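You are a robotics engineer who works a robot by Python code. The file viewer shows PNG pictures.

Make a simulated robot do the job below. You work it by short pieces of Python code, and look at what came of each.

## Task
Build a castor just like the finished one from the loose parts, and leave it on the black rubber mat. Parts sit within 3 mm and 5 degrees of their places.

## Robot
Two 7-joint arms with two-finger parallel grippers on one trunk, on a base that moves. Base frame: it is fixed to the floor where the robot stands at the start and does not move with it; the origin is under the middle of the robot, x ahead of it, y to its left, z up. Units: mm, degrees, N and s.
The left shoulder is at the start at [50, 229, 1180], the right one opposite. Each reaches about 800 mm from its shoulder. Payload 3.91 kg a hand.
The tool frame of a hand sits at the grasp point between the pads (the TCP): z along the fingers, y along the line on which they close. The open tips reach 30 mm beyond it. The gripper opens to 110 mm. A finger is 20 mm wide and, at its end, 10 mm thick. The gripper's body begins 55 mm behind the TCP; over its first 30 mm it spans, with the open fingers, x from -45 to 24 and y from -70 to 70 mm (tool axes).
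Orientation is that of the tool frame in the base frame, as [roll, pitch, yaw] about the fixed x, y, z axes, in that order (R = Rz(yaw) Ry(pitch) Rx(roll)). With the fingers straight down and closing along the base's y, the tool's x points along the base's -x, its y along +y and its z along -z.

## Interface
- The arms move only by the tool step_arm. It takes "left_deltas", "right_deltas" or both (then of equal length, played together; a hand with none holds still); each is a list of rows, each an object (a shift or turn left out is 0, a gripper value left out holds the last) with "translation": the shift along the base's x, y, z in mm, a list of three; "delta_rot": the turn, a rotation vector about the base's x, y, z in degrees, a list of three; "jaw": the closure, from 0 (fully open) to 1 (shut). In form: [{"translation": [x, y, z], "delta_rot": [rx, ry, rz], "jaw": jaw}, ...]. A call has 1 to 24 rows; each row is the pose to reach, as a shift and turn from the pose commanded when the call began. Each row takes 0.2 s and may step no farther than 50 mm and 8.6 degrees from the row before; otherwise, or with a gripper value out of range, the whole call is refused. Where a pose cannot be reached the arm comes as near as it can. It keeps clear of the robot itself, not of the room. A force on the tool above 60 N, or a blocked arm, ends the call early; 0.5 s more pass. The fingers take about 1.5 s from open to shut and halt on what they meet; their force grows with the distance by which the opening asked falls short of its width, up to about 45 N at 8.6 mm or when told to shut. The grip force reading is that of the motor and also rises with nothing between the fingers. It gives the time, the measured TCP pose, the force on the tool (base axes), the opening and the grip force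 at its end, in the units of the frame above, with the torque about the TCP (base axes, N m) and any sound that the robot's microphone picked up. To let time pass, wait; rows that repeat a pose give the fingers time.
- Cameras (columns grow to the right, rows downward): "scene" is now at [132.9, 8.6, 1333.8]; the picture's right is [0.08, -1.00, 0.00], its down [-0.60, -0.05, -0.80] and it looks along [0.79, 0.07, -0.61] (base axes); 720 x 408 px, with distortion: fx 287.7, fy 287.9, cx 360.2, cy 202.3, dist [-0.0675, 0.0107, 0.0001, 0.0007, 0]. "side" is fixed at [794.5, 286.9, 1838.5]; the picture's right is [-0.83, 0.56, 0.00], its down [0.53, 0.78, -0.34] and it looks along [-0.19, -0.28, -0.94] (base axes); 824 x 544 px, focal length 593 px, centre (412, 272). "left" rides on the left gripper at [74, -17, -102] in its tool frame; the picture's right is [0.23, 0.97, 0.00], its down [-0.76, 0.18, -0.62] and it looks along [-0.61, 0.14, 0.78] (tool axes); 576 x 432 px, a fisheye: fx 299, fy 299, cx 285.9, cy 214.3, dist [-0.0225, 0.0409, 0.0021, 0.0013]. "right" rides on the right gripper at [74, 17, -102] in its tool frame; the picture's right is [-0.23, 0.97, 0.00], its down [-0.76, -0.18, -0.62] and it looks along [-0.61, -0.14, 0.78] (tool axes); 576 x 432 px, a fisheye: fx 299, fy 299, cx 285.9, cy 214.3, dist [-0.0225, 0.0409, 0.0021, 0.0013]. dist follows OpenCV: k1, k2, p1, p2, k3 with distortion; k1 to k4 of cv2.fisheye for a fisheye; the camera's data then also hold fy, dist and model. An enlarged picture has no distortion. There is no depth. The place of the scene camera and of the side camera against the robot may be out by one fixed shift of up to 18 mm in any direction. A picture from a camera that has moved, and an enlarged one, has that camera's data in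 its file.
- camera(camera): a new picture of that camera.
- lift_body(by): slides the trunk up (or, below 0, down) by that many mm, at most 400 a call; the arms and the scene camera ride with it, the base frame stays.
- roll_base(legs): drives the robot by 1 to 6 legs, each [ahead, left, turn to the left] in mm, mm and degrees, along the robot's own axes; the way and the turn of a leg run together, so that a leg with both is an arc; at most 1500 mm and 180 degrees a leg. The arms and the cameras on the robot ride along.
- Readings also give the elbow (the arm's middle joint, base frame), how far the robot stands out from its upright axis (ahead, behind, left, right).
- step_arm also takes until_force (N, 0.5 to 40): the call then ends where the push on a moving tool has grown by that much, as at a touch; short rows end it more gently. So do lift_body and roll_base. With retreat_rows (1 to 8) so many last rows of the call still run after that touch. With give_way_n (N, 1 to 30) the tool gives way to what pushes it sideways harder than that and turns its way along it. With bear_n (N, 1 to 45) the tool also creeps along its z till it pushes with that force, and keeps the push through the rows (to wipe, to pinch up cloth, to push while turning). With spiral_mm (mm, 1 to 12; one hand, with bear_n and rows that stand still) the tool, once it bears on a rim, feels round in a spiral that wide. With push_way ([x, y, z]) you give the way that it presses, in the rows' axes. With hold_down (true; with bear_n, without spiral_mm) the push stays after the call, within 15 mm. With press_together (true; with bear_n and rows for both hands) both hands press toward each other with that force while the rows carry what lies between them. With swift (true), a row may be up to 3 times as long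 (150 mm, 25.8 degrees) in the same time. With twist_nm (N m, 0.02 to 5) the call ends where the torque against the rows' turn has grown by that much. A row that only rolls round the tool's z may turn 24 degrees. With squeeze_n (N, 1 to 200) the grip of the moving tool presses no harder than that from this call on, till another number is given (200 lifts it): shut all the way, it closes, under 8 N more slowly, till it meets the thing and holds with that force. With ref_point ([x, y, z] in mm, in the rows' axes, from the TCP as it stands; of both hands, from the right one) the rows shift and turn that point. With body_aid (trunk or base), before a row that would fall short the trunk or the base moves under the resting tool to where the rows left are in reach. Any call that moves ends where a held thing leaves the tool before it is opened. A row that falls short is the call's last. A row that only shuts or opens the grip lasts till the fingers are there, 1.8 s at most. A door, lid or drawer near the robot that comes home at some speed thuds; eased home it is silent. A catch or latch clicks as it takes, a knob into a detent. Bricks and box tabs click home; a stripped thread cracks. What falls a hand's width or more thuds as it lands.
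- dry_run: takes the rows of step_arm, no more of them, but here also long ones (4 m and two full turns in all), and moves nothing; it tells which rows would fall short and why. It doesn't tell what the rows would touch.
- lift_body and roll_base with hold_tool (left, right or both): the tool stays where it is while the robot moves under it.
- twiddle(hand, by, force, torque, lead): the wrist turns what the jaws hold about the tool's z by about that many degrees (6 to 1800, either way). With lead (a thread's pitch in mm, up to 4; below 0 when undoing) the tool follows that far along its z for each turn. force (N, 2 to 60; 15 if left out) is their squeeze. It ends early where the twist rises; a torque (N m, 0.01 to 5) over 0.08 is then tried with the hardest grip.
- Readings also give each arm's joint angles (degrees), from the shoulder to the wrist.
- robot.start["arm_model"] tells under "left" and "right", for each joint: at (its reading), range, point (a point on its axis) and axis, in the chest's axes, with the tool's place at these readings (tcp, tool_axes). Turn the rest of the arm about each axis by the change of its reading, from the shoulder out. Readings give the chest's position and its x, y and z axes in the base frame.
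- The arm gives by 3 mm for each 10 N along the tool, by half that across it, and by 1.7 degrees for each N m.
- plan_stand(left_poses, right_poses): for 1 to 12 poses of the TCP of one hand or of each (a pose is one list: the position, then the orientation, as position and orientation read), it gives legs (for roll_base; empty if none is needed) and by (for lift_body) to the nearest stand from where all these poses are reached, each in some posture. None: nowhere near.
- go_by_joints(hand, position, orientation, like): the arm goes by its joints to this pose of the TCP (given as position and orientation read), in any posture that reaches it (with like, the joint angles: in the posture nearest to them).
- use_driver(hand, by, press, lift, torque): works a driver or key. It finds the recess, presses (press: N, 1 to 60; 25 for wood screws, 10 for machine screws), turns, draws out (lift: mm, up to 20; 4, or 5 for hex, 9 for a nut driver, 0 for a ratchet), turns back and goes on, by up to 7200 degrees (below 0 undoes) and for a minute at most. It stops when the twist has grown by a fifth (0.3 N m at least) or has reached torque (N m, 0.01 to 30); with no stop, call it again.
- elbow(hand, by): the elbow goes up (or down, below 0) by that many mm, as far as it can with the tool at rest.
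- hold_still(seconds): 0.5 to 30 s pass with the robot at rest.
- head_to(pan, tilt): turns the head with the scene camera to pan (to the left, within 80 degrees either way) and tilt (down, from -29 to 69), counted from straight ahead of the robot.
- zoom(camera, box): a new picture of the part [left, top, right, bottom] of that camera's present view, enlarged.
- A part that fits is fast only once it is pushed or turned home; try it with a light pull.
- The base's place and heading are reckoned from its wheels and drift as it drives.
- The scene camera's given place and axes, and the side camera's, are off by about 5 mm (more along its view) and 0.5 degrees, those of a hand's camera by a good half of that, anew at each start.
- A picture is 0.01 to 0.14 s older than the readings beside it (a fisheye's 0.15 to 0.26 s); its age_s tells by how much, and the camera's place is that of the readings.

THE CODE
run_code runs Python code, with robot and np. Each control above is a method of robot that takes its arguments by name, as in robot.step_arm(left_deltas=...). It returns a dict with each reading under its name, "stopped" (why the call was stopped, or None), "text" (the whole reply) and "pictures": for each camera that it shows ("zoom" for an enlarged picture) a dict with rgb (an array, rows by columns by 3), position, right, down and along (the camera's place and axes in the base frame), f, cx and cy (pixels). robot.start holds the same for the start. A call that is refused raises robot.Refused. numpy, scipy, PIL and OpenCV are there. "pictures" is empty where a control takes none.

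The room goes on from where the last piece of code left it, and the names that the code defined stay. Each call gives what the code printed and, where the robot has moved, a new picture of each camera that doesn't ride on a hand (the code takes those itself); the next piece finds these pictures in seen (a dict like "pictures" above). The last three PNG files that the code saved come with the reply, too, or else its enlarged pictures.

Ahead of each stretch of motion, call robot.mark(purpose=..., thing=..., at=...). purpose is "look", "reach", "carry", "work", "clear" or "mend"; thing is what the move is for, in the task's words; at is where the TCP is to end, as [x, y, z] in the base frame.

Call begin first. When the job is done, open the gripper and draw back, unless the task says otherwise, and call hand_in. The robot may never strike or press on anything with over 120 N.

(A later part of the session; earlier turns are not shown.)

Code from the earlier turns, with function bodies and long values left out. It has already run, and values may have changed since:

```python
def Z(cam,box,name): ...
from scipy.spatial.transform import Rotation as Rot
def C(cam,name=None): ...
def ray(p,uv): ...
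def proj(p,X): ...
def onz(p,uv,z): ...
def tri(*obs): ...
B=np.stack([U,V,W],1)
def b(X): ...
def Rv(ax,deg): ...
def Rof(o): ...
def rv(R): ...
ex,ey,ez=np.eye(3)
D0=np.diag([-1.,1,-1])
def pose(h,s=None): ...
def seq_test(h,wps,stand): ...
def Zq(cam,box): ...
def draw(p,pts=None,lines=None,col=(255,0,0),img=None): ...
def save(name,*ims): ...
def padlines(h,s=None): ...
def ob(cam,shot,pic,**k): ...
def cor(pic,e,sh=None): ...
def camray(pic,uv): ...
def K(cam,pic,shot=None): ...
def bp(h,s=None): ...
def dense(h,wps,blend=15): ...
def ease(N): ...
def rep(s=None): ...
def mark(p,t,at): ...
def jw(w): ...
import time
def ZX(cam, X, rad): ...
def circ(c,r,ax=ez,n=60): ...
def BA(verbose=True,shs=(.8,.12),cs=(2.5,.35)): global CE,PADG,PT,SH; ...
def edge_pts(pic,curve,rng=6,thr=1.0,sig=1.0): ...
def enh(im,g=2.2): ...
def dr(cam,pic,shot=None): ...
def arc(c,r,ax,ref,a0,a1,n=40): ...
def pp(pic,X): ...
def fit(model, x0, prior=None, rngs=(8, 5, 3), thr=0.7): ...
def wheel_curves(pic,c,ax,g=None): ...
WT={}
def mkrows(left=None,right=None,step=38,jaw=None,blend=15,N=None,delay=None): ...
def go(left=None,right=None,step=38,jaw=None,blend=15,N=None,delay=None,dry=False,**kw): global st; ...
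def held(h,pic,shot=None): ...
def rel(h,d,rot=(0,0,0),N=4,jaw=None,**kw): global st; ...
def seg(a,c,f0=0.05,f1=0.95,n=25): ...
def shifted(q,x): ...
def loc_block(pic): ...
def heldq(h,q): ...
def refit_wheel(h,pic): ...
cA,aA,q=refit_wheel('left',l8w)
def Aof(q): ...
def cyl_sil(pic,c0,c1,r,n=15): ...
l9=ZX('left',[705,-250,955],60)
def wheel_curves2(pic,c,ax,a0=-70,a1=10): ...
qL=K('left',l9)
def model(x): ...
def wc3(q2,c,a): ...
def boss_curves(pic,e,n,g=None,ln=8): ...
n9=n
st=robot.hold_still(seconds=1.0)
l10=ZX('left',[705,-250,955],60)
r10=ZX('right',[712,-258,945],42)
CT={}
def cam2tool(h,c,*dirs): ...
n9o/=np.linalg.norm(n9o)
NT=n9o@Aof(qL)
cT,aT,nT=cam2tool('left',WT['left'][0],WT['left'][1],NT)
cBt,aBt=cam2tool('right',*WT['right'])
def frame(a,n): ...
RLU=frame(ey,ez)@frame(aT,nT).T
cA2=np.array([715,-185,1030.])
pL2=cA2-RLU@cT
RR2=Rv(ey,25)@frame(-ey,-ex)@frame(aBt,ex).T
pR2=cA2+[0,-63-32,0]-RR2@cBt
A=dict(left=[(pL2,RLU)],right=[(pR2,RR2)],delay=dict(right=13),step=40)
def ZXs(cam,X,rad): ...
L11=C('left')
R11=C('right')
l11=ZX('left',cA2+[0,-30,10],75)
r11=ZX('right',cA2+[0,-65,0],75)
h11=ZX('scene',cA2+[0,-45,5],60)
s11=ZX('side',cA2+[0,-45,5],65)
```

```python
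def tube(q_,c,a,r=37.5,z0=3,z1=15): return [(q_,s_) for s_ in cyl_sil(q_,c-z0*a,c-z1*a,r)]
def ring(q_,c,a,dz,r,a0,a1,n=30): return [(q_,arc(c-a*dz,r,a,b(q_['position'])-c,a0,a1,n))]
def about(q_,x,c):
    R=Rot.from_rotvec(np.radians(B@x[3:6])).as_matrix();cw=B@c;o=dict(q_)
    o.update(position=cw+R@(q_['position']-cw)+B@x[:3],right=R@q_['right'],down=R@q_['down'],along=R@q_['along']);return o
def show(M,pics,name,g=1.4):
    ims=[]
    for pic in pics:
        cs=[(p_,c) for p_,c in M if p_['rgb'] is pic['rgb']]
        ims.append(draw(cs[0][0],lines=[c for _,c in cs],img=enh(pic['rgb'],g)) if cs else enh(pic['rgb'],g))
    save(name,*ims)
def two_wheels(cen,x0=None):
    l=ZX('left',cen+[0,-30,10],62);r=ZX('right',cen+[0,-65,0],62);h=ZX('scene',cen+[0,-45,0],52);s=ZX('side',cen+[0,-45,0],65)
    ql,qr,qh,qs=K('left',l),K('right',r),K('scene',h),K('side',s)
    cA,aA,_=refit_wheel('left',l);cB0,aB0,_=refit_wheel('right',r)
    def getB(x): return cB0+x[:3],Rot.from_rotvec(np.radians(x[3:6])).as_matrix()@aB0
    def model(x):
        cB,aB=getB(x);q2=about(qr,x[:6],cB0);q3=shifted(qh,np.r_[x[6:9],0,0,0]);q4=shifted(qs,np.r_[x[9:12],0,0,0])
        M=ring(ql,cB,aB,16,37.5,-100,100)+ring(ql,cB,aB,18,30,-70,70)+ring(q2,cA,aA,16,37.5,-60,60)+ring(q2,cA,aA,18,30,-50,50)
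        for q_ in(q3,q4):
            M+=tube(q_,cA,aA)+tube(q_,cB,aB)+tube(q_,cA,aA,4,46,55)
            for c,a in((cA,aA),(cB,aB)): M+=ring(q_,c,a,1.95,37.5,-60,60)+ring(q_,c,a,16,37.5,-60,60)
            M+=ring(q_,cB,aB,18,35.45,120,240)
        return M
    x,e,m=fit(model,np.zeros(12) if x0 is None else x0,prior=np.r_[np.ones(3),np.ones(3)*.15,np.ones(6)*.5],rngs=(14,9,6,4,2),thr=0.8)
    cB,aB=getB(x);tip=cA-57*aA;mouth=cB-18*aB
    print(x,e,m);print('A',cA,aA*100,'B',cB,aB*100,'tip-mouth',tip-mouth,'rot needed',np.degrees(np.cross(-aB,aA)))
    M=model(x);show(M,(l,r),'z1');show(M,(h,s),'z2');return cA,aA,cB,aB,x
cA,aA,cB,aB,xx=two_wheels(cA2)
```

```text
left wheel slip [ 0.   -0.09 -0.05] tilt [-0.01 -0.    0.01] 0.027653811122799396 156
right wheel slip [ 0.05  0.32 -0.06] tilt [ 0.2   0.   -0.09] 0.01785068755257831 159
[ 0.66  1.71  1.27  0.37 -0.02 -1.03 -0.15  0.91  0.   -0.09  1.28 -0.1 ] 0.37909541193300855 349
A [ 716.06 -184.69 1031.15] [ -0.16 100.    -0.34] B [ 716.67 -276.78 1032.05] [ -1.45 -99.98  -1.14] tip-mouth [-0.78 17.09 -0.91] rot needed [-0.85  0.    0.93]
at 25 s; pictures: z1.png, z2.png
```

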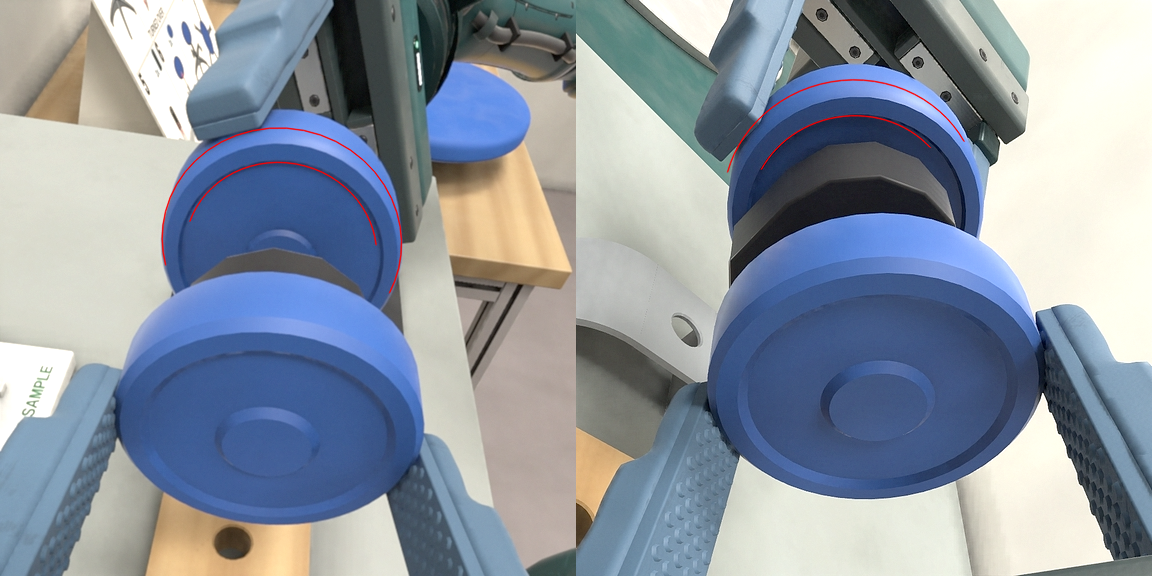

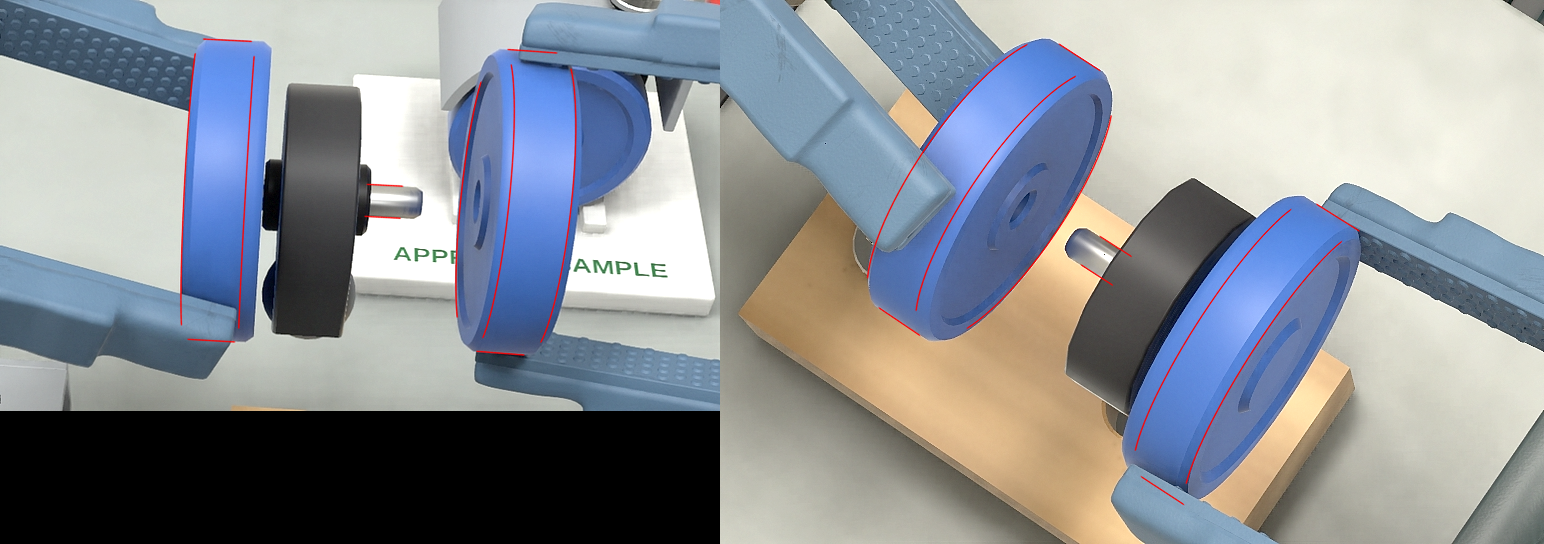

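```python
def two_wheels(cen,x0=None,axle=True):
    l=ZX('left',cen+[0,-30,10],62);r=ZX('right',cen+[0,-60,0],62);h=ZX('scene',cen+[0,-45,0],52);s=ZX('side',cen+[0,-45,0],65)
    ql,qr,qh,qs=K('left',l),K('right',r),K('scene',h),K('side',s)
    cA,aA,_=refit_wheel('left',l);cB0,aB0,_=refit_wheel('right',r)
    def getB(x): return cB0+x[:3],Rot.from_rotvec(np.radians(x[3:6])).as_matrix()@aB0
    def model(x):
        T=20+x[12];ri=30+x[13]
        cB,aB=getB(x);q2=about(qr,x[:6],cB0);q3=shifted(qh,np.r_[x[6:9],0,0,0]);q4=shifted(qs,np.r_[x[9:12],0,0,0])
        M=ring(ql,cB,aB,T-2,37.5,-100,100)+ring(ql,cB,aB,T,ri,-70,70)+ring(q2,cA,aA,T-2,37.5,-60,60)+ring(q2,cA,aA,T,ri,-50,50)
        for q_ in(q3,q4):
            M+=tube(q_,cA,aA)+tube(q_,cB,aB)
            if axle: M+=tube(q_,cA,aA,3.9,50,56)
            for c,a in((cA,aA),(cB,aB)): M+=ring(q_,c,a,1.95,37.5,-60,60)+ring(q_,c,a,T-2,37.5,-60,60)
            if axle: M+=ring(q_,cB,aB,T,35.45,120,240)
        return M
    x,e,m=fit(model,np.zeros(14) if x0 is None else x0,prior=np.r_[np.ones(3),np.ones(3)*.15,np.ones(6)*.5,.1,.1],rngs=(8,6,4,3,2),thr=0.8)
    cB,aB=getB(x);tip=cA-58*aA;mouth=cB-20*aB
    print(x,e,m);print('A',cA,aA*100,'B',cB,aB*100,'tip-mouth',tip-mouth,'rot needed',np.degrees(np.cross(-aB,aA)),'width',(cA-cB)@aA)
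    M=model(x);show(M,(l,r),'z1');show(M,(h,s),'z2');return cA,aA,cB,aB,x
cA,aA,cB,aB,xx=two_wheels(cA2,np.r_[0.3,1.7,.6,0,0,0,0,.9,0,0,1.2,0,0,0])
```

```text
left wheel slip [ 0.02 -0.1  -0.06] tilt [-0.03 -0.    0.03] 0.026254615618465864 157
right wheel slip [ 0.07  0.34 -0.07] tilt [ 0.19  0.   -0.06] 0.020500532975763232 159
[ 0.61  0.86  1.95 -1.72  0.01 -0.78  0.15  0.95 -0.24 -0.28  1.13 -1.    0.33  0.29] 0.4024478772979485 420
A [ 716.08 -184.7  1031.14] [ -0.21 100.    -0.31] B [ 716.63 -277.61 1032.72] [ -1.05 -99.96   2.56] tip-mouth [-0.64 14.92 -0.89] rot needed [1.29 0.   0.72] width 92.91942075261866
at 25 s; pictures: z1.png, z2.png
```

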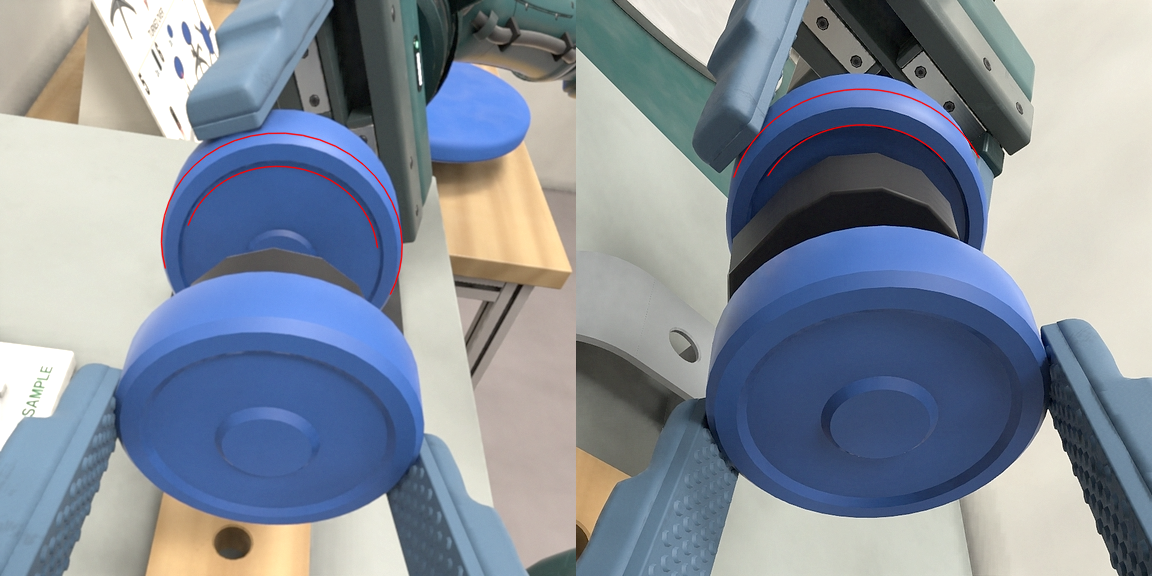

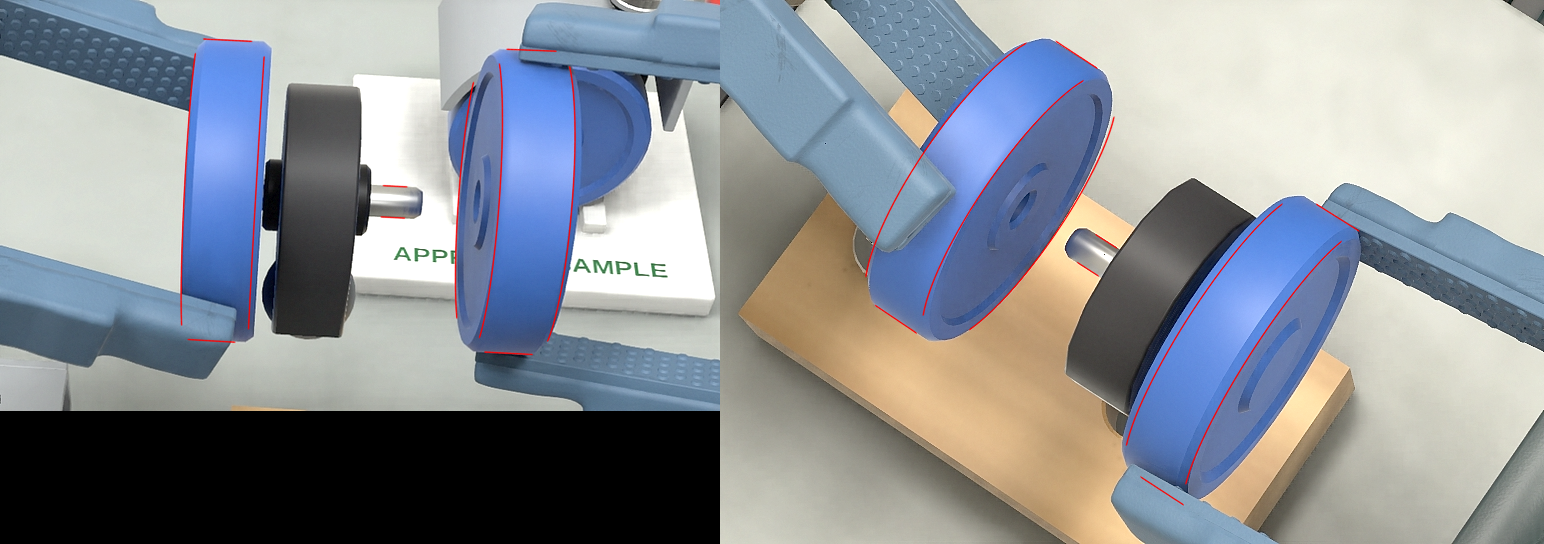

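```python
cA,aA,cB,aB,xx=two_wheels(cA2,np.r_[0.3,1.5,.5,0,0,0,0,.9,0,0,1.2,0,-0.3,1.5])
```

```text
left wheel slip [ 0.02 -0.11 -0.07] tilt [-0.03 -0.    0.03] 0.01934175206103212 156
right wheel slip [ 0.07  0.34 -0.07] tilt [ 0.21  0.   -0.04] 0.018048173699711987 159
[ 0.81  0.99  2.89 -1.84  0.01 -0.39  0.05  0.94 -0.17 -0.16  1.3  -0.22  0.39  1.17] 0.4366396853552783 416
A [ 716.08 -184.71 1031.13] [ -0.2 100.   -0.3] B [ 716.83 -277.48 1033.66] [ -0.33 -99.96   2.79] tip-mouth [-0.7  14.78 -1.8 ] rot needed [1.43 0.   0.3 ] width 92.7844155260592
at 25 s; pictures: z1.png, z2.png
```

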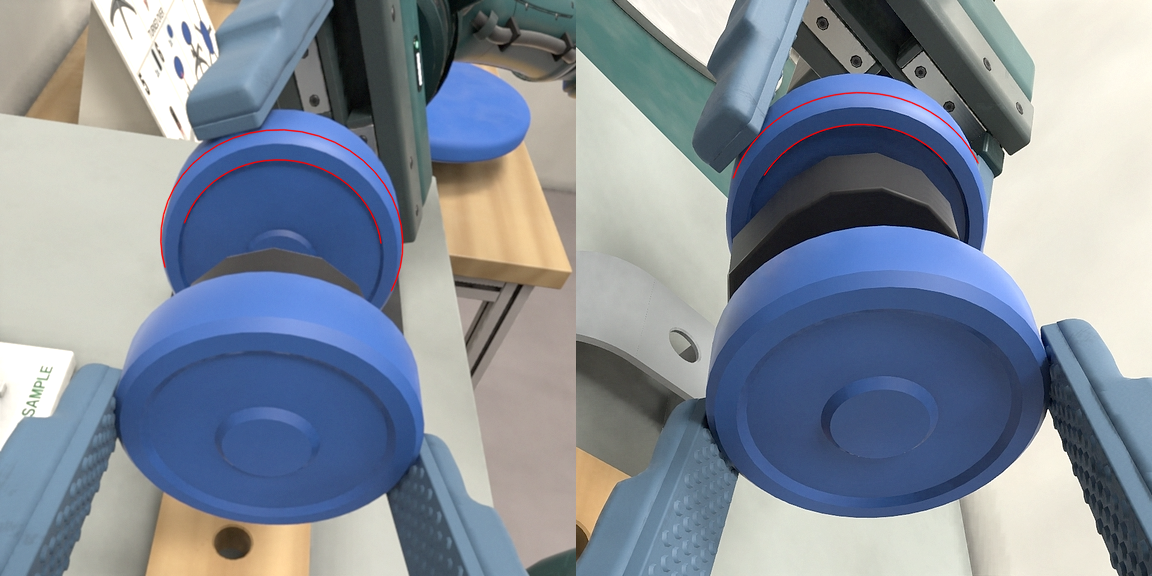

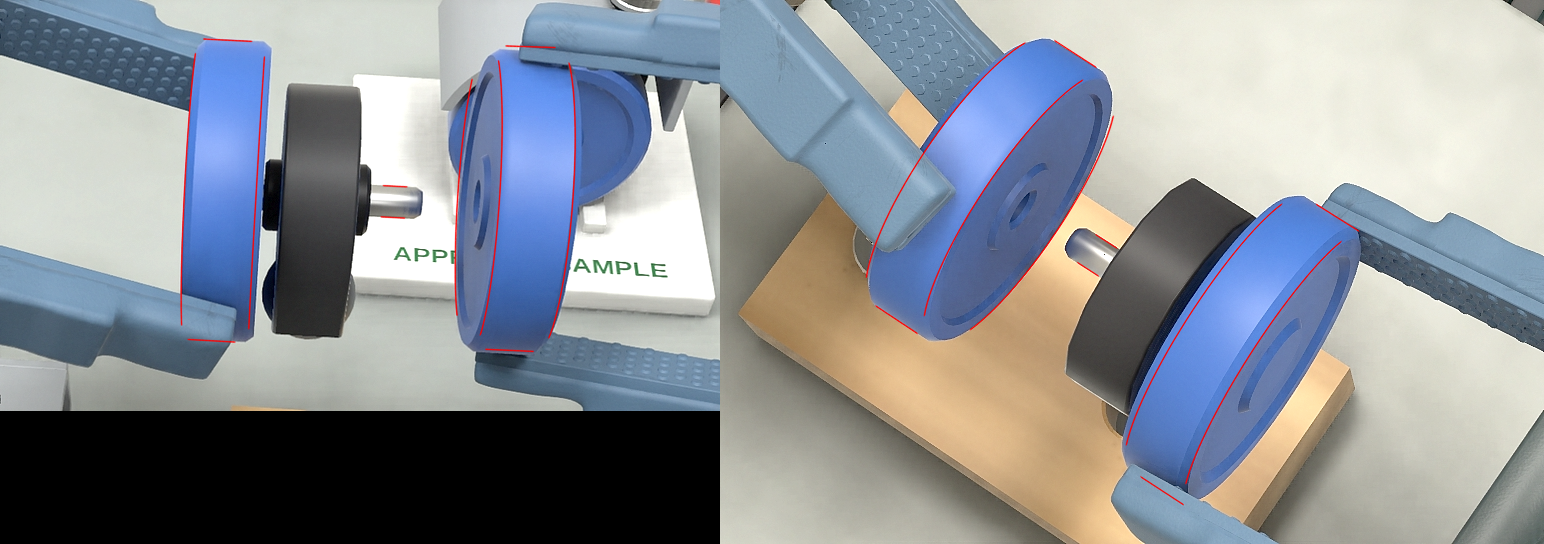

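```python
cm=np.array([716.3,-250,1031.5])
h12=ZX('scene',cm,20);s12=ZX('side',cm,28)
qh=shifted(K('scene',h12),np.r_[0.05,.94,-.17,0,0,0]);qs=shifted(K('side',s12),np.r_[-.16,1.3,-.22,0,0,0])
Ls=[np.array([cA-40*aA,cA-85*aA])@B.T]+[circ(cA-58*aA,3,aA),circ(cA-72.7*aA,6,aA),circ(cA-72.7*aA,11,aA)]
save('z1',draw(qh,lines=Ls,img=enh(h12['rgb'],1.4)),draw(qs,lines=Ls,img=enh(s12['rgb'],1.4)))
```

```text
at 25 s; pictures: z1.png
```

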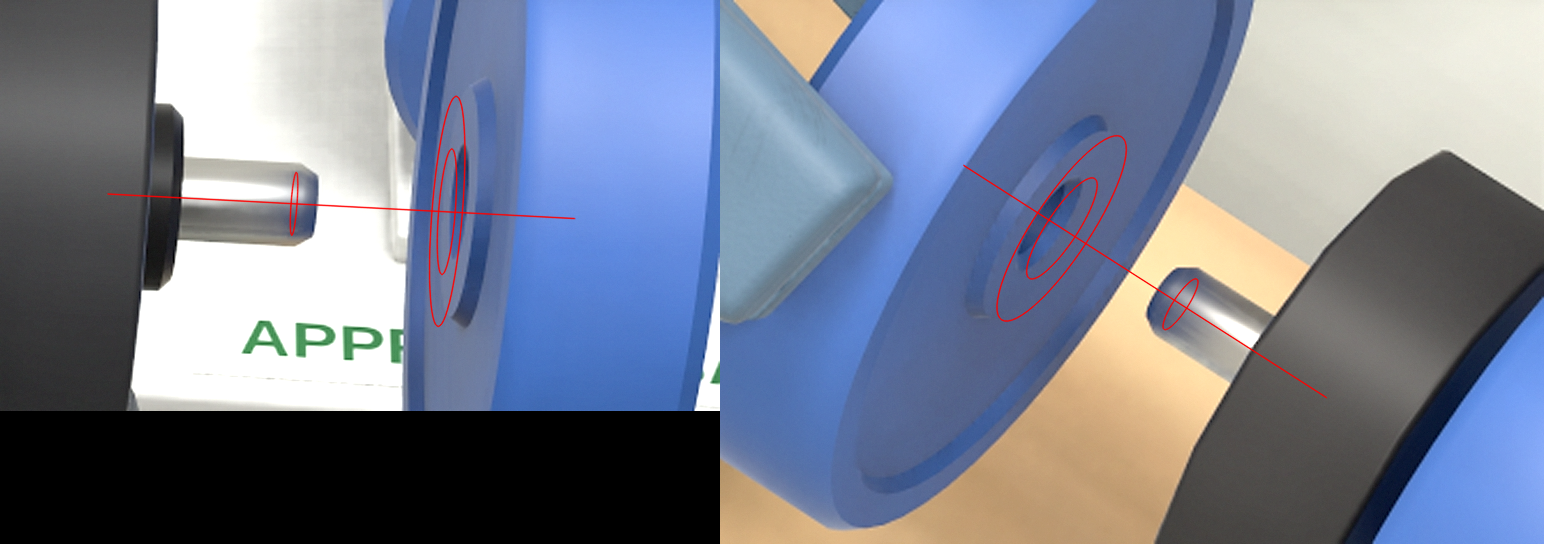

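```python
def rows_b(pts,rots=None,jaw=None):
    R=[dict(translation=list(map(float,B@np.array(p,float)))) for p in pts]
    if rots is not None:
        for r,q_ in zip(R,rots): r['delta_rot']=list(map(float,B@np.array(q_,float)))
    if jaw is not None:
        for r in R: r['jaw']=float(jaw)
    return R
pR,RR=bp('right')
mark('work','press the second blue wheel onto the axle',pR+[0,28,0])
st=robot.step_arm(right_deltas=rows_b([(-.3,3,-.5),(-.45,8,-.85),(-.45,13,-.85),(-.45,18,-.85),(-.45,23,-.85),(-.45,27,-.85),(-.45,29,-.85)]),until_force=12);rep()
h13=ZX('scene',[716,-218,1031],45)
save('z1',enh(h13['rgb'],1.4))
```

```text
t 26.3 stopped: None
  left [ 716.47 -167.93 1031.9 ] z [  3.4 -94.5 -32.5] y [-99.3   0.6 -12.1] F [ 0.97  5.23 -1.5 ] T [ 0.04 -0.02  0.08] w 73.6 44.9
  right [ 711.78 -265.43 1031.7 ] z [ 23.8  96.6 -10.5] y [42.  -0.5 90.7] F [-1.79 -4.34  0.9 ] T [-0.02  0.01  0.06] w 74.2 44.7
   right joints allow a turn about the tool's z of [360.0, -60.0]
at 26 s; pictures: scene, side, z1.png
```

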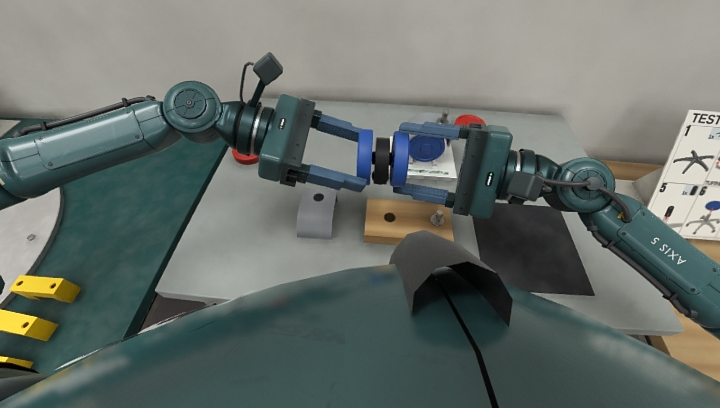

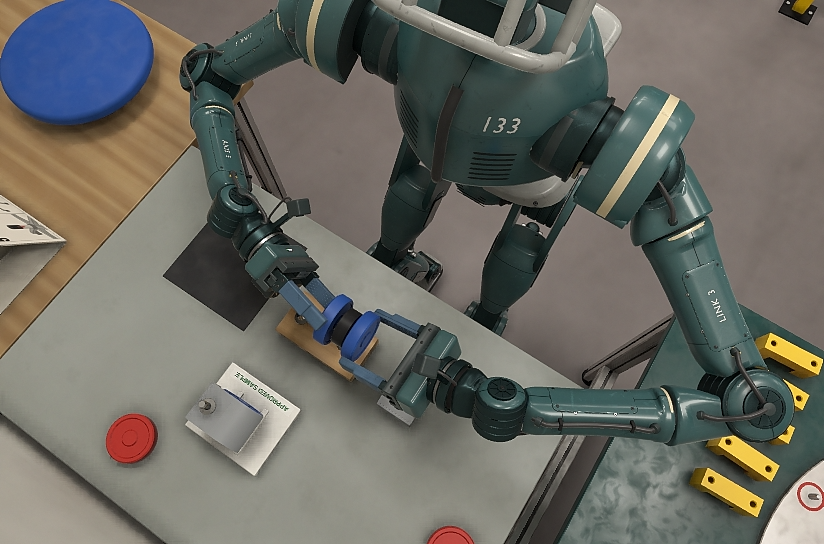

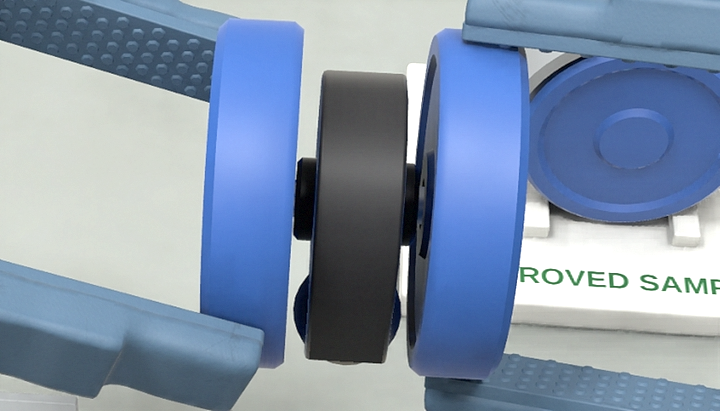

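```python
e_=ease(5)
st=robot.step_arm(right_deltas=rows_b([(0,6*f,0) for f in e_]),left_deltas=rows_b([(0,-6*f,0) for f in e_]),until_force=25);rep()
if 'heard' in st and st['stopped'] is None:
    mark('work','check the second wheel with a light pull',bp('right')[0]+[0,-3,0])
    st=robot.step_arm(right_deltas=rows_b([(0,-9.5*f,0) for f in e_]),left_deltas=rows_b([(0,9.5*f,0) for f in e_]));rep()
h14=ZX('scene',[716,-218,1031],45)
save('z1',enh(h14['rgb'],1.4))
```

```text
t 27.5 stopped: None
  left [ 716.35 -167.45 1032.9 ] z [  3.6 -94.4 -32.7] y [-99.3   0.4 -12.2] F [ 1.72 17.25  0.6 ] T [ 0.    0.   -0.02] w 73.6 44.8
  right [ 712.18 -266.03 1030.9 ] z [ 24.5  96.3 -10.8] y [41.8 -0.4 90.9] F [ -1.49 -18.    -1.1 ] T [-0.06  0.01  0.08] w 74.2 44.5
   left joints allow a turn about the tool's z of [300.0, -80.0]
   right joints allow a turn about the tool's z of [360.0, -60.0]
   heard snap
t 29.0 stopped: None
  left [ 714.17 -167.74 1032.6 ] z [  3.4 -94.5 -32.5] y [-99.3   0.6 -12.2] F [ 0.23 -8.86 -0.6 ] T [ 0.03 -0.    0.08] w 73.6 45.1
  right [ 709.78 -265.57 1032.9 ] z [ 24.2  96.5 -10.5] y [41.9 -0.6 90.8] F [-0.96  8.4  -0.3 ] T [-0.11 -0.02 -0.07] w 74.2 44.7
   left joints allow a turn about the tool's z of [300.0, -80.0]
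   right joints allow a turn about the tool's z of [360.0, -60.0]
at 29 s; pictures: scene, side, z1.png
```

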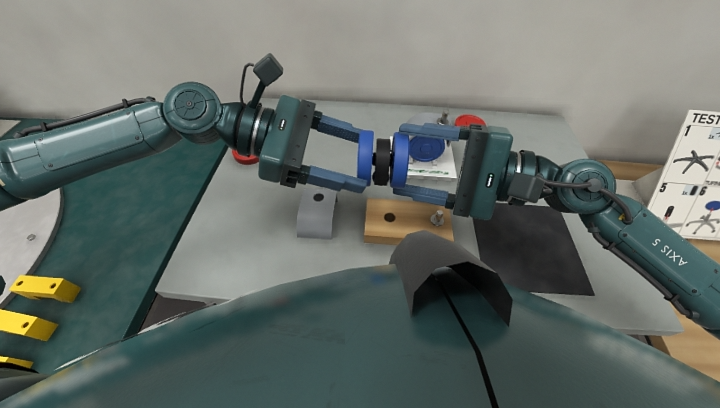

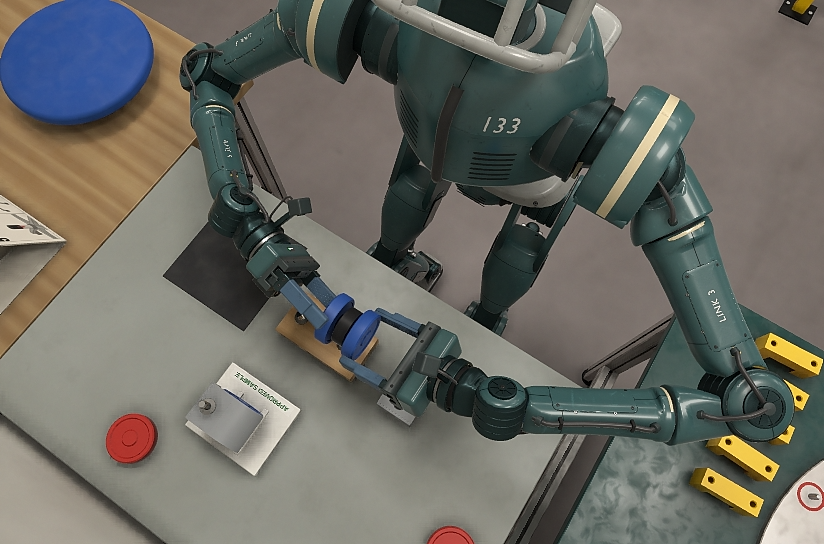

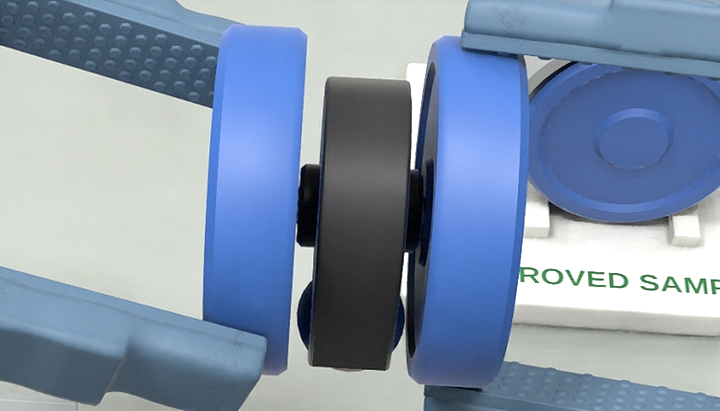

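```python
POLY=(np.array([(8.7,25.3),(-2.9,27.05),(-14.4,23.45),(-23.3,15.25),(-28.1,4.2),(-27.8,-8.2),(-22,-18.3),(-12.5,-25.2),(-.6,-27.8),(11.4,-25.3),(20.8,-17.7),(34.1,.1),(33.9,17.7)])+[.75,.4])*1.012
def body_lines(q_,c,F):
    # c mid-plane centre, F columns (o,a,n)
    o,a,n=F.T;Ls=[]
    for s_ in(-9.5,9.5): Ls.append((c+np.outer(POLY[:,0],o)+np.outer(POLY[:,1],n)+s_*a)@B.T)
    for k in(10,11,12,4,5): Ls.append(np.array([Ls[0][k],Ls[1][k]]))
    e=c+24*o+46*n
    Ls+=[circ(e,8,n),circ(e-6*n,12,n)]+cyl_sil(q_,e-6*n,e-28*n,12)
    return Ls
l15=ZX('left',[716,-215,1035],62);cA,aA,_=refit_wheel('left',l15);print(cA,aA*100)
s15=ZX('side',[716,-218,1031],55);h15=ZX('scene',[716,-218,1031],50)
cM=cA-33*aA
def hang(a,phi):
    f=np.cross(a,ez);f/=np.linalg.norm(f);up=np.cross(f,a)
    return frame(a,np.sin(np.radians(phi))*f+np.cos(np.radians(phi))*up)
qh=shifted(K('scene',h15),np.r_[0.05,.94,-.17,0,0,0]);qs=shifted(K('side',s15),np.r_[-.16,1.3,-.22,0,0,0])
for i,phi in enumerate((125,140)):
    F=hang(aA,phi)
    save('z%d'%(i+1),*[draw(q_,lines=body_lines(q_,cM,F),img=enh(q_['rgb'],1.6)) for q_ in(qh,qs)])
```

```text
left wheel slip [ 0.03 -0.13 -0.1 ] tilt [-0.04  0.    0.07] 0.037062591076736075 158
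[ 715.42 -184.04 1029.74] [ -0.22 100.    -0.28]
at 29 s; pictures: z1.png, z2.png
```

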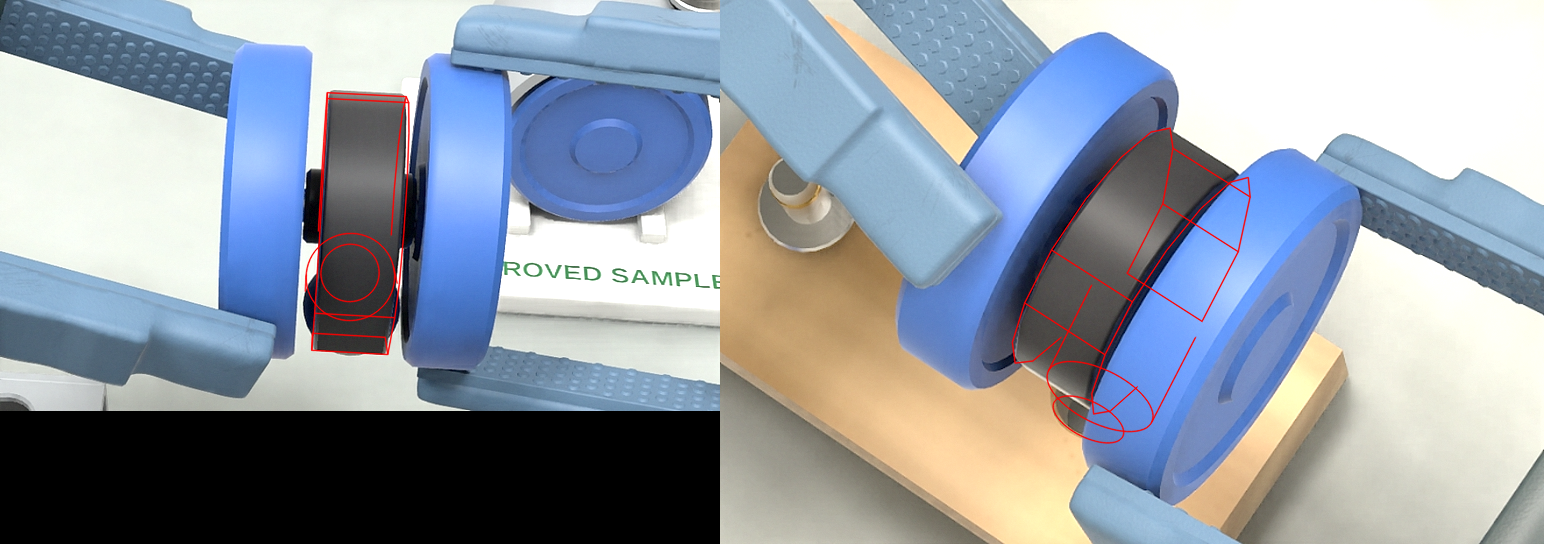

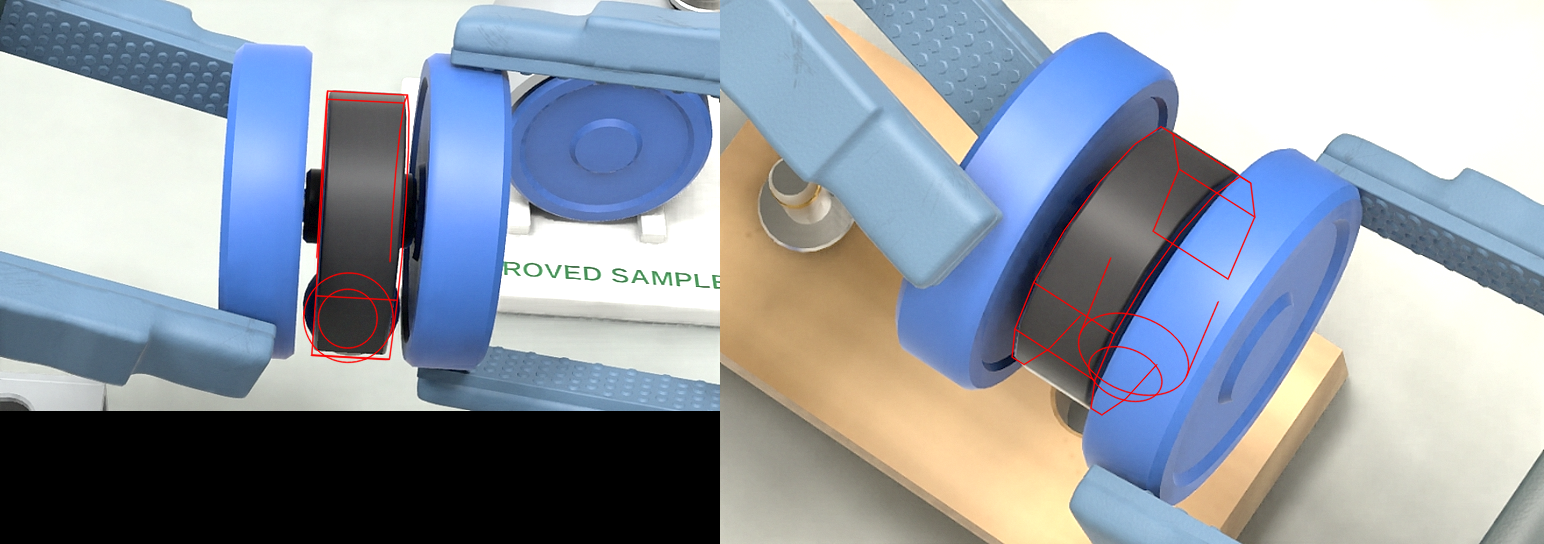

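```python
def Rgrip(F): return np.stack([-F[:,1],F[:,0],F[:,2]],1)   # right tool: x=-a, y=o, z=n
def Rhood(F): return np.stack([-F[:,0],F[:,1],-F[:,2]],1)   # left tool: x=-o, y=a, z=-n
def Fpres(yaw,el,roll=0):
    n=np.array([0,np.cos(np.radians(el)),np.sin(np.radians(el))]);a=np.cross(n,ex)
    return Rv(ez,yaw)@Rv(n,roll)@frame(a,n)
def both_test(seq):
    rows={'left':[],'right':[]}
    for l_,r_ in seq:
        for h,w in(('left',l_),('right',r_)):
            p0,R0_=bp(h)
            rows[h].append(rows[h][-1] if w is None else dict(translation=list(map(float,B@(np.array(w[0])-p0))),delta_rot=list(map(float,B@rv(w[1]@R0_.T)))))
    try: print(robot.dry_run(left_deltas=rows['left'],right_deltas=rows['right'])['text'])
    except robot.Refused as e: print(e)
pL,RL=bp('left');pR,RR=bp('right')
psi=40;cH=np.array([795,-195,1040.]);aH=Rv(ez,psi)@ey;FH=hang(aH,132)
RL3=Rv(ez,psi)@RLU;pL3=cH+33*aH-RL3@cT
GO=np.array([4,0,-18.5]) # right TCP in body frame (o,a,n)
pre=cH+FH@(GO+[0,0,-48])
print(np.linalg.norm(rv(Rgrip(FH)@RR.T)),rv(Rgrip(FH)@RR.T))
for yaw,el,c1,c2 in [(-20,40,(760,-320,1100),(760,-470,1100)),(0,40,(720,-320,1100),(720,-470,1100))]:
    F=Fpres(yaw,el);c1=np.array(c1,float);c2=np.array(c2,float);Fm=Fpres(-25,-9)
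    seq=[((pL,RL),(pR+[0,-35,0],RR)),((pL3,RL3),(pre,Rgrip(FH))),(None,(cH+FH@GO,Rgrip(FH))),((pL3+40*aH,RL3),None),
     (((740,-80,1020),D0),(c1+F@GO,Rgrip(F))),(((751,-111,905),D0),None),(((751,-111,1020),D0),None),((c1+F@[24,0,110],Rhood(F)),None),((c1+F@[24,0,55],Rhood(F)),None),
     ((c1+F@[24,0,110],Rhood(F)),None),(((721,-325,1000),D0),(c2+F@GO,Rgrip(F))),(((721,-325,920),D0),None),(((721,-300,1060),D0),None),((c2+F@[24,0,120],Rhood(F)),None),((c2+F@[24,0,75],Rhood(F)),None),((c2+F@[24,0,140]+[0,150,0],Rhood(F)),None),(None,(np.array([700,-490,900])+Fm@GO,Rgrip(Fm)))]
    both_test(seq)
```

```text
172.47287673645414 [ 72.48 136.8  -76.01]
every row is in reach
every row is in reach
at 29 s; pictures: scene, side
```

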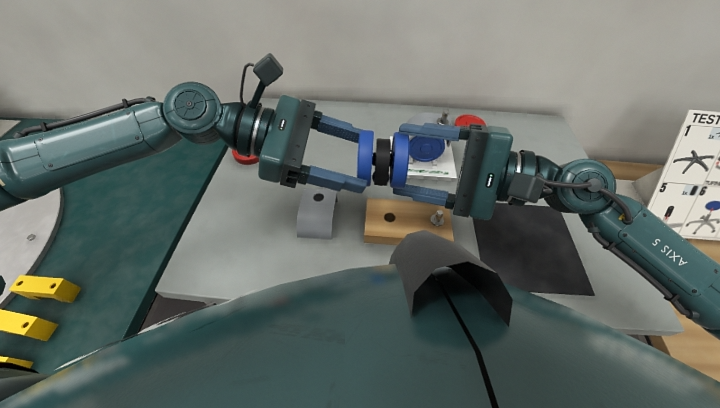

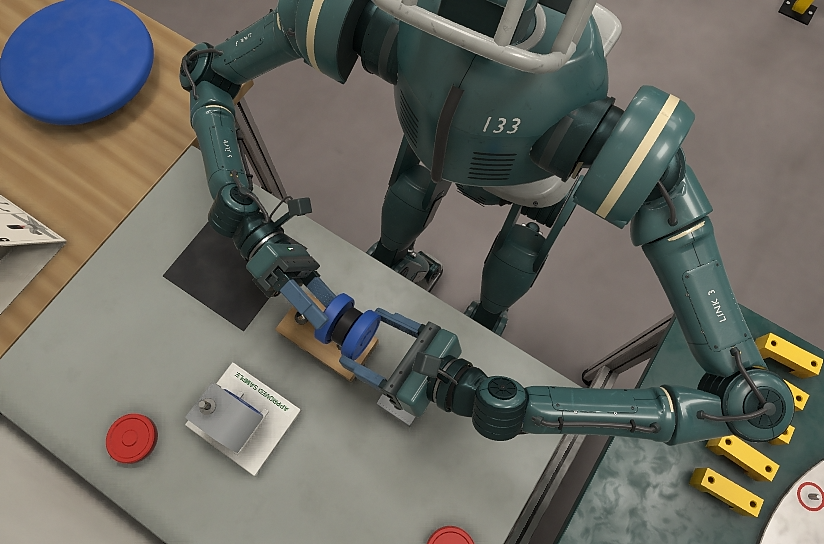

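```python
from scipy.spatial import cKDTree
def boxp(lo,hi,s=6):
    g=np.stack(np.meshgrid(*[np.linspace(a,c,max(2,int((c-a)/s)+1)) for a,c in zip(lo,hi)],indexing='ij'),-1).reshape(-1,3)
    return g[((np.abs(g-lo)<1e-6)|(np.abs(g-hi)<1e-6)).any(1)]
def cylp(r,z0,z1,s=6):
    t=np.linspace(0,2*np.pi,int(2*np.pi*r/s)+3);return np.array([(r*np.cos(a),r*np.sin(a),z) for a in t for z in np.linspace(z0,z1,max(2,int(abs(z1-z0)/s)+1))])
def handp(h,w):
    sg=-17 if h=='left' else 17
    return np.vstack([boxp((-10,w/2,-55),(10,w/2+13,27),4),boxp((-10,-w/2-13,-55),(10,-w/2,27),4),boxp((-24,-70,-110),(24,70,-55)),boxp((-48,-20,-120),(-24,20,-70)),cylp(45,-235,-110),boxp((52,sg-22,-135),(102,sg+22,-88))])
CAST=np.vstack([cylp(37.5,13,33,4)[:,[0,2,1]],cylp(37.5,-33,-13,4)[:,[0,2,1]],cylp(12,5,46,4)+[24,0,0],cylp(28,-10,10,4)[:,[0,2,1]],cylp(18,-33,33,30)[:,[0,2,1]]])
def traj(rows):
    T={}
    n=len(list(rows.values())[0])
    for h in('left','right'):
        p0,R0_=bp(h);rs=rows.get(h+'_deltas')
        T[h]=[(p0,R0_)]*n if rs is None else [(p0+b(r['translation']),Rot.from_rotvec(np.radians(b(r['delta_rot']))).as_matrix()@R0_) for r in rs]
    return T
def clear(rows,PL,PR):
    T=traj(rows);out=[]
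    for (pl,Rl),(pr,Rr) in zip(T['left'],T['right']):
        XL=pl+PL@Rl.T;XR=pr+PR@Rr.T
        out.append((round(cKDTree(XL).query(XR)[0].min()),round(XL[:,2].min()),round(XR[:,2].min())))
    print(out)
FT=frame(aT,nT)
castL=(cT-33*aT)+np.vstack([CAST[:,:]@Rv(ey,132).T])@FT.T
mid=Rot.from_rotvec(np.radians(rv(Rgrip(FH)@RR.T))*0.55).as_matrix()@RR
A=dict(left=[(pL3,RL3)],right=[(pR+[-4,-32,3],Rot.from_rotvec(np.radians(rv(Rgrip(FH)@RR.T))*0.04).as_matrix()@RR),((728,-280,1072),mid),(pre,Rgrip(FH))],N=24,jaw=dict(right=jw(90)),blend=10)
rows=mkrows(**A);clear(rows,np.vstack([handp('left',74),castL]),handp('right',90))
T=traj(rows);print(max(np.linalg.norm(rv(T['right'][i+1][1]@T['right'][i][1].T)) for i in range(23)))
print(robot.dry_run(**rows)['text'])
```

```text
[(8, 973, 966), (17, 973, 969), (13, 974, 974), (10, 974, 980), (8, 975, 987), (8, 975, 995), (9, 975, 1004), (10, 976, 1008), (11, 976, 1014), (13, 977, 1021), (15, 977, 1026), (19, 978, 1030), (22, 978, 1036), (23, 979, 1035), (22, 979, 1029), (21, 979, 1025), (20, 980, 1022), (20, 980, 1019), (19, 981, 1017), (19, 981, 1016), (20, 982, 1016), (20, 982, 1018), (20, 982, 1019), (17, 982, 1020)]
7.71345614762159
every row is in reach
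at 29 s; pictures: scene, side
```

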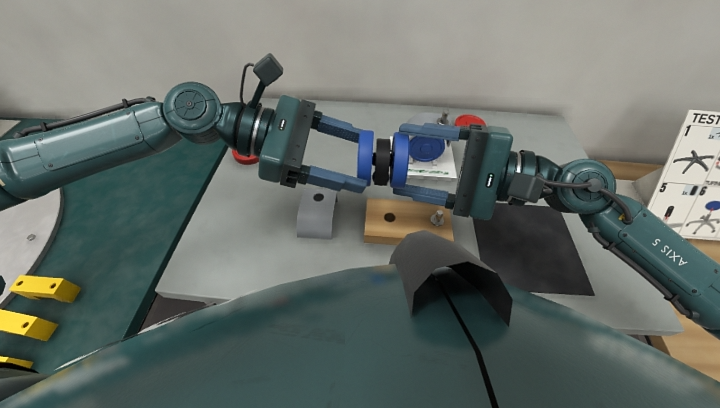

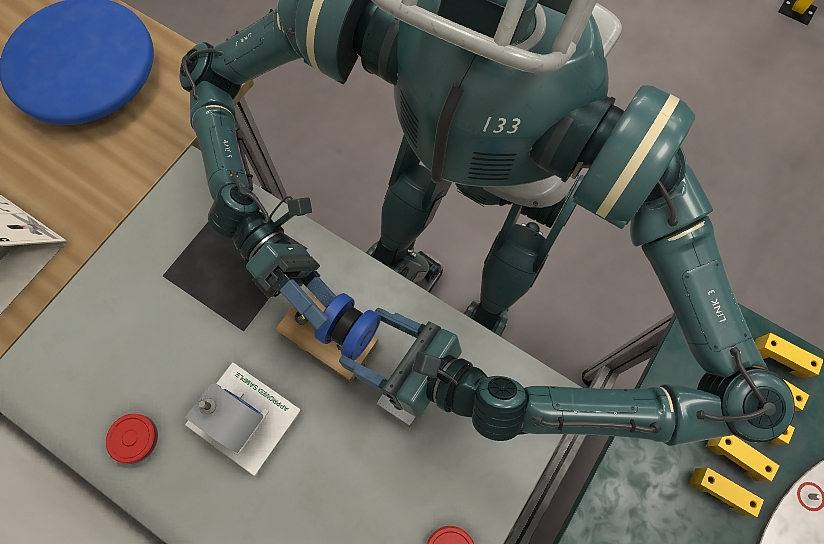

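```python
mark('clear','second blue wheel',pR+[0,-40,0])
st=robot.step_arm(right_deltas=[dict(jaw=jw(90))]);rep()
pL,RL=bp('left');pR,RR=bp('right')
fr=lambda f:Rot.from_rotvec(np.radians(rv(Rgrip(FH)@RR.T))*f).as_matrix()@RR
print(rv(Rgrip(FH)@RR.T))
A=dict(left=[(pL3,RL3)],right=[(pR+[-5,-38,3],fr(0.04)),((724,-288,1072),fr(.55)),(pre,Rgrip(FH))],N=24,blend=10)
rows=mkrows(**A);clear(rows,np.vstack([handp('left',74),castL]),handp('right',90))
mark('reach','castor body, between the wheels',cH+FH@GO)
go(**A)
print(st['left_joint angles'],st['right_joint angles'])
time.sleep(0.5)
l16=ZX('left',cH,62);r16=ZX('right',cH,70);h16=ZX('scene',cH,55);s16=ZX('side',cH,65)
cA,aA,ql=refit_wheel('left',l16);cM=cA-33*aA;print(cM,aA*100)
F=hang(aA,132)
def cast_lines(q_,c,F): return body_lines(q_,c,F)+[circ(c+d*F[:,1],37.5,F[:,1]) for d in(-31,-15,15,31)]
qr,qh,qs=K('right',r16),K('scene',h16),K('side',s16)
save('z1',draw(qr,lines=cast_lines(qr,cM,F),img=enh(qr['rgb'],1.4)),enh(qr['rgb'],1.6))
save('z2',*[draw(q_,lines=cast_lines(q_,cM,F),img=enh(q_['rgb'],1.4)) for q_ in(qh,qs)])
```

```text
t 31.0 stopped: None
  left [ 714.69 -164.38 1032.8 ] z [  3.3 -94.5 -32.5] y [-99.3   0.7 -12.1] F [-0.12  1.02 -0.8 ] T [ 0.06 -0.01  0.  ] w 73.6 44.5
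  right [ 711.21 -263.68 1031.1 ] z [ 24.3  96.4 -10.5] y [41.8 -0.7 90.8] F [-0.39 -0.16  0.1 ] T [ 0.    0.   -0.01] w 89.9 0.1
   left_mean force [-0.43, -0.97, -0.76]
   right_mean force [-0.04, 1.22, -0.11]
   right joints allow a turn about the tool's z of [360.0, -60.0]
[ 72.59 136.71 -75.98]
[(11, 973, 965), (24, 973, 967), (20, 974, 972), (16, 974, 978), (14, 975, 986), (12, 975, 994), (12, 976, 1003), (14, 976, 1007), (16, 976, 1013), (18, 977, 1020), (20, 977, 1026), (23, 978, 1030), (26, 978, 1036), (27, 979, 1035), (27, 979, 1030), (25, 979, 1025), (24, 980, 1022), (23, 980, 1019), (22, 981, 1017), (21, 981, 1016), (21, 982, 1016), (20, 982, 1018), (20, 982, 1019), (17, 982, 1020)]
t 36.4 stopped: None
  left [ 762.56 -160.36 1042.4 ] z [ 62.7 -70.4 -33.3] y [-76.9 -62.9 -11.9] F [ 0.72 -0.08 -0.8 ] T [ 0.05  0.04 -0.01] w 73.6 44.9
  right [ 754.12 -233.15 1083.4 ] z [ 57.   47.4 -67. ] y [-51.5 -42.9 -74.2] F [ 1.48 -0.07  0.6 ] T [-0.    0.02 -0.03] w 89.9 0.0
   left joints allow a turn about the tool's z of [360.0, -20.0]
   right joints allow a turn about the tool's z of [270.0, -220.0]
[16.8, 25.1, -21.2, 132.8, 42.5, -62.1, 171.7] [82.4, 35.6, -75.4, 127.3, 54.0, -71.0, -37.1]
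left wheel slip [ 0.12 -0.15 -0.09] tilt [0.01 0.01 0.12] 0.013200984016521302 156
[ 793.91 -197.3  1039.  ] [-64.19  76.68   0.68]
at 37 s; pictures: scene, side, z1.png, z2.png
```

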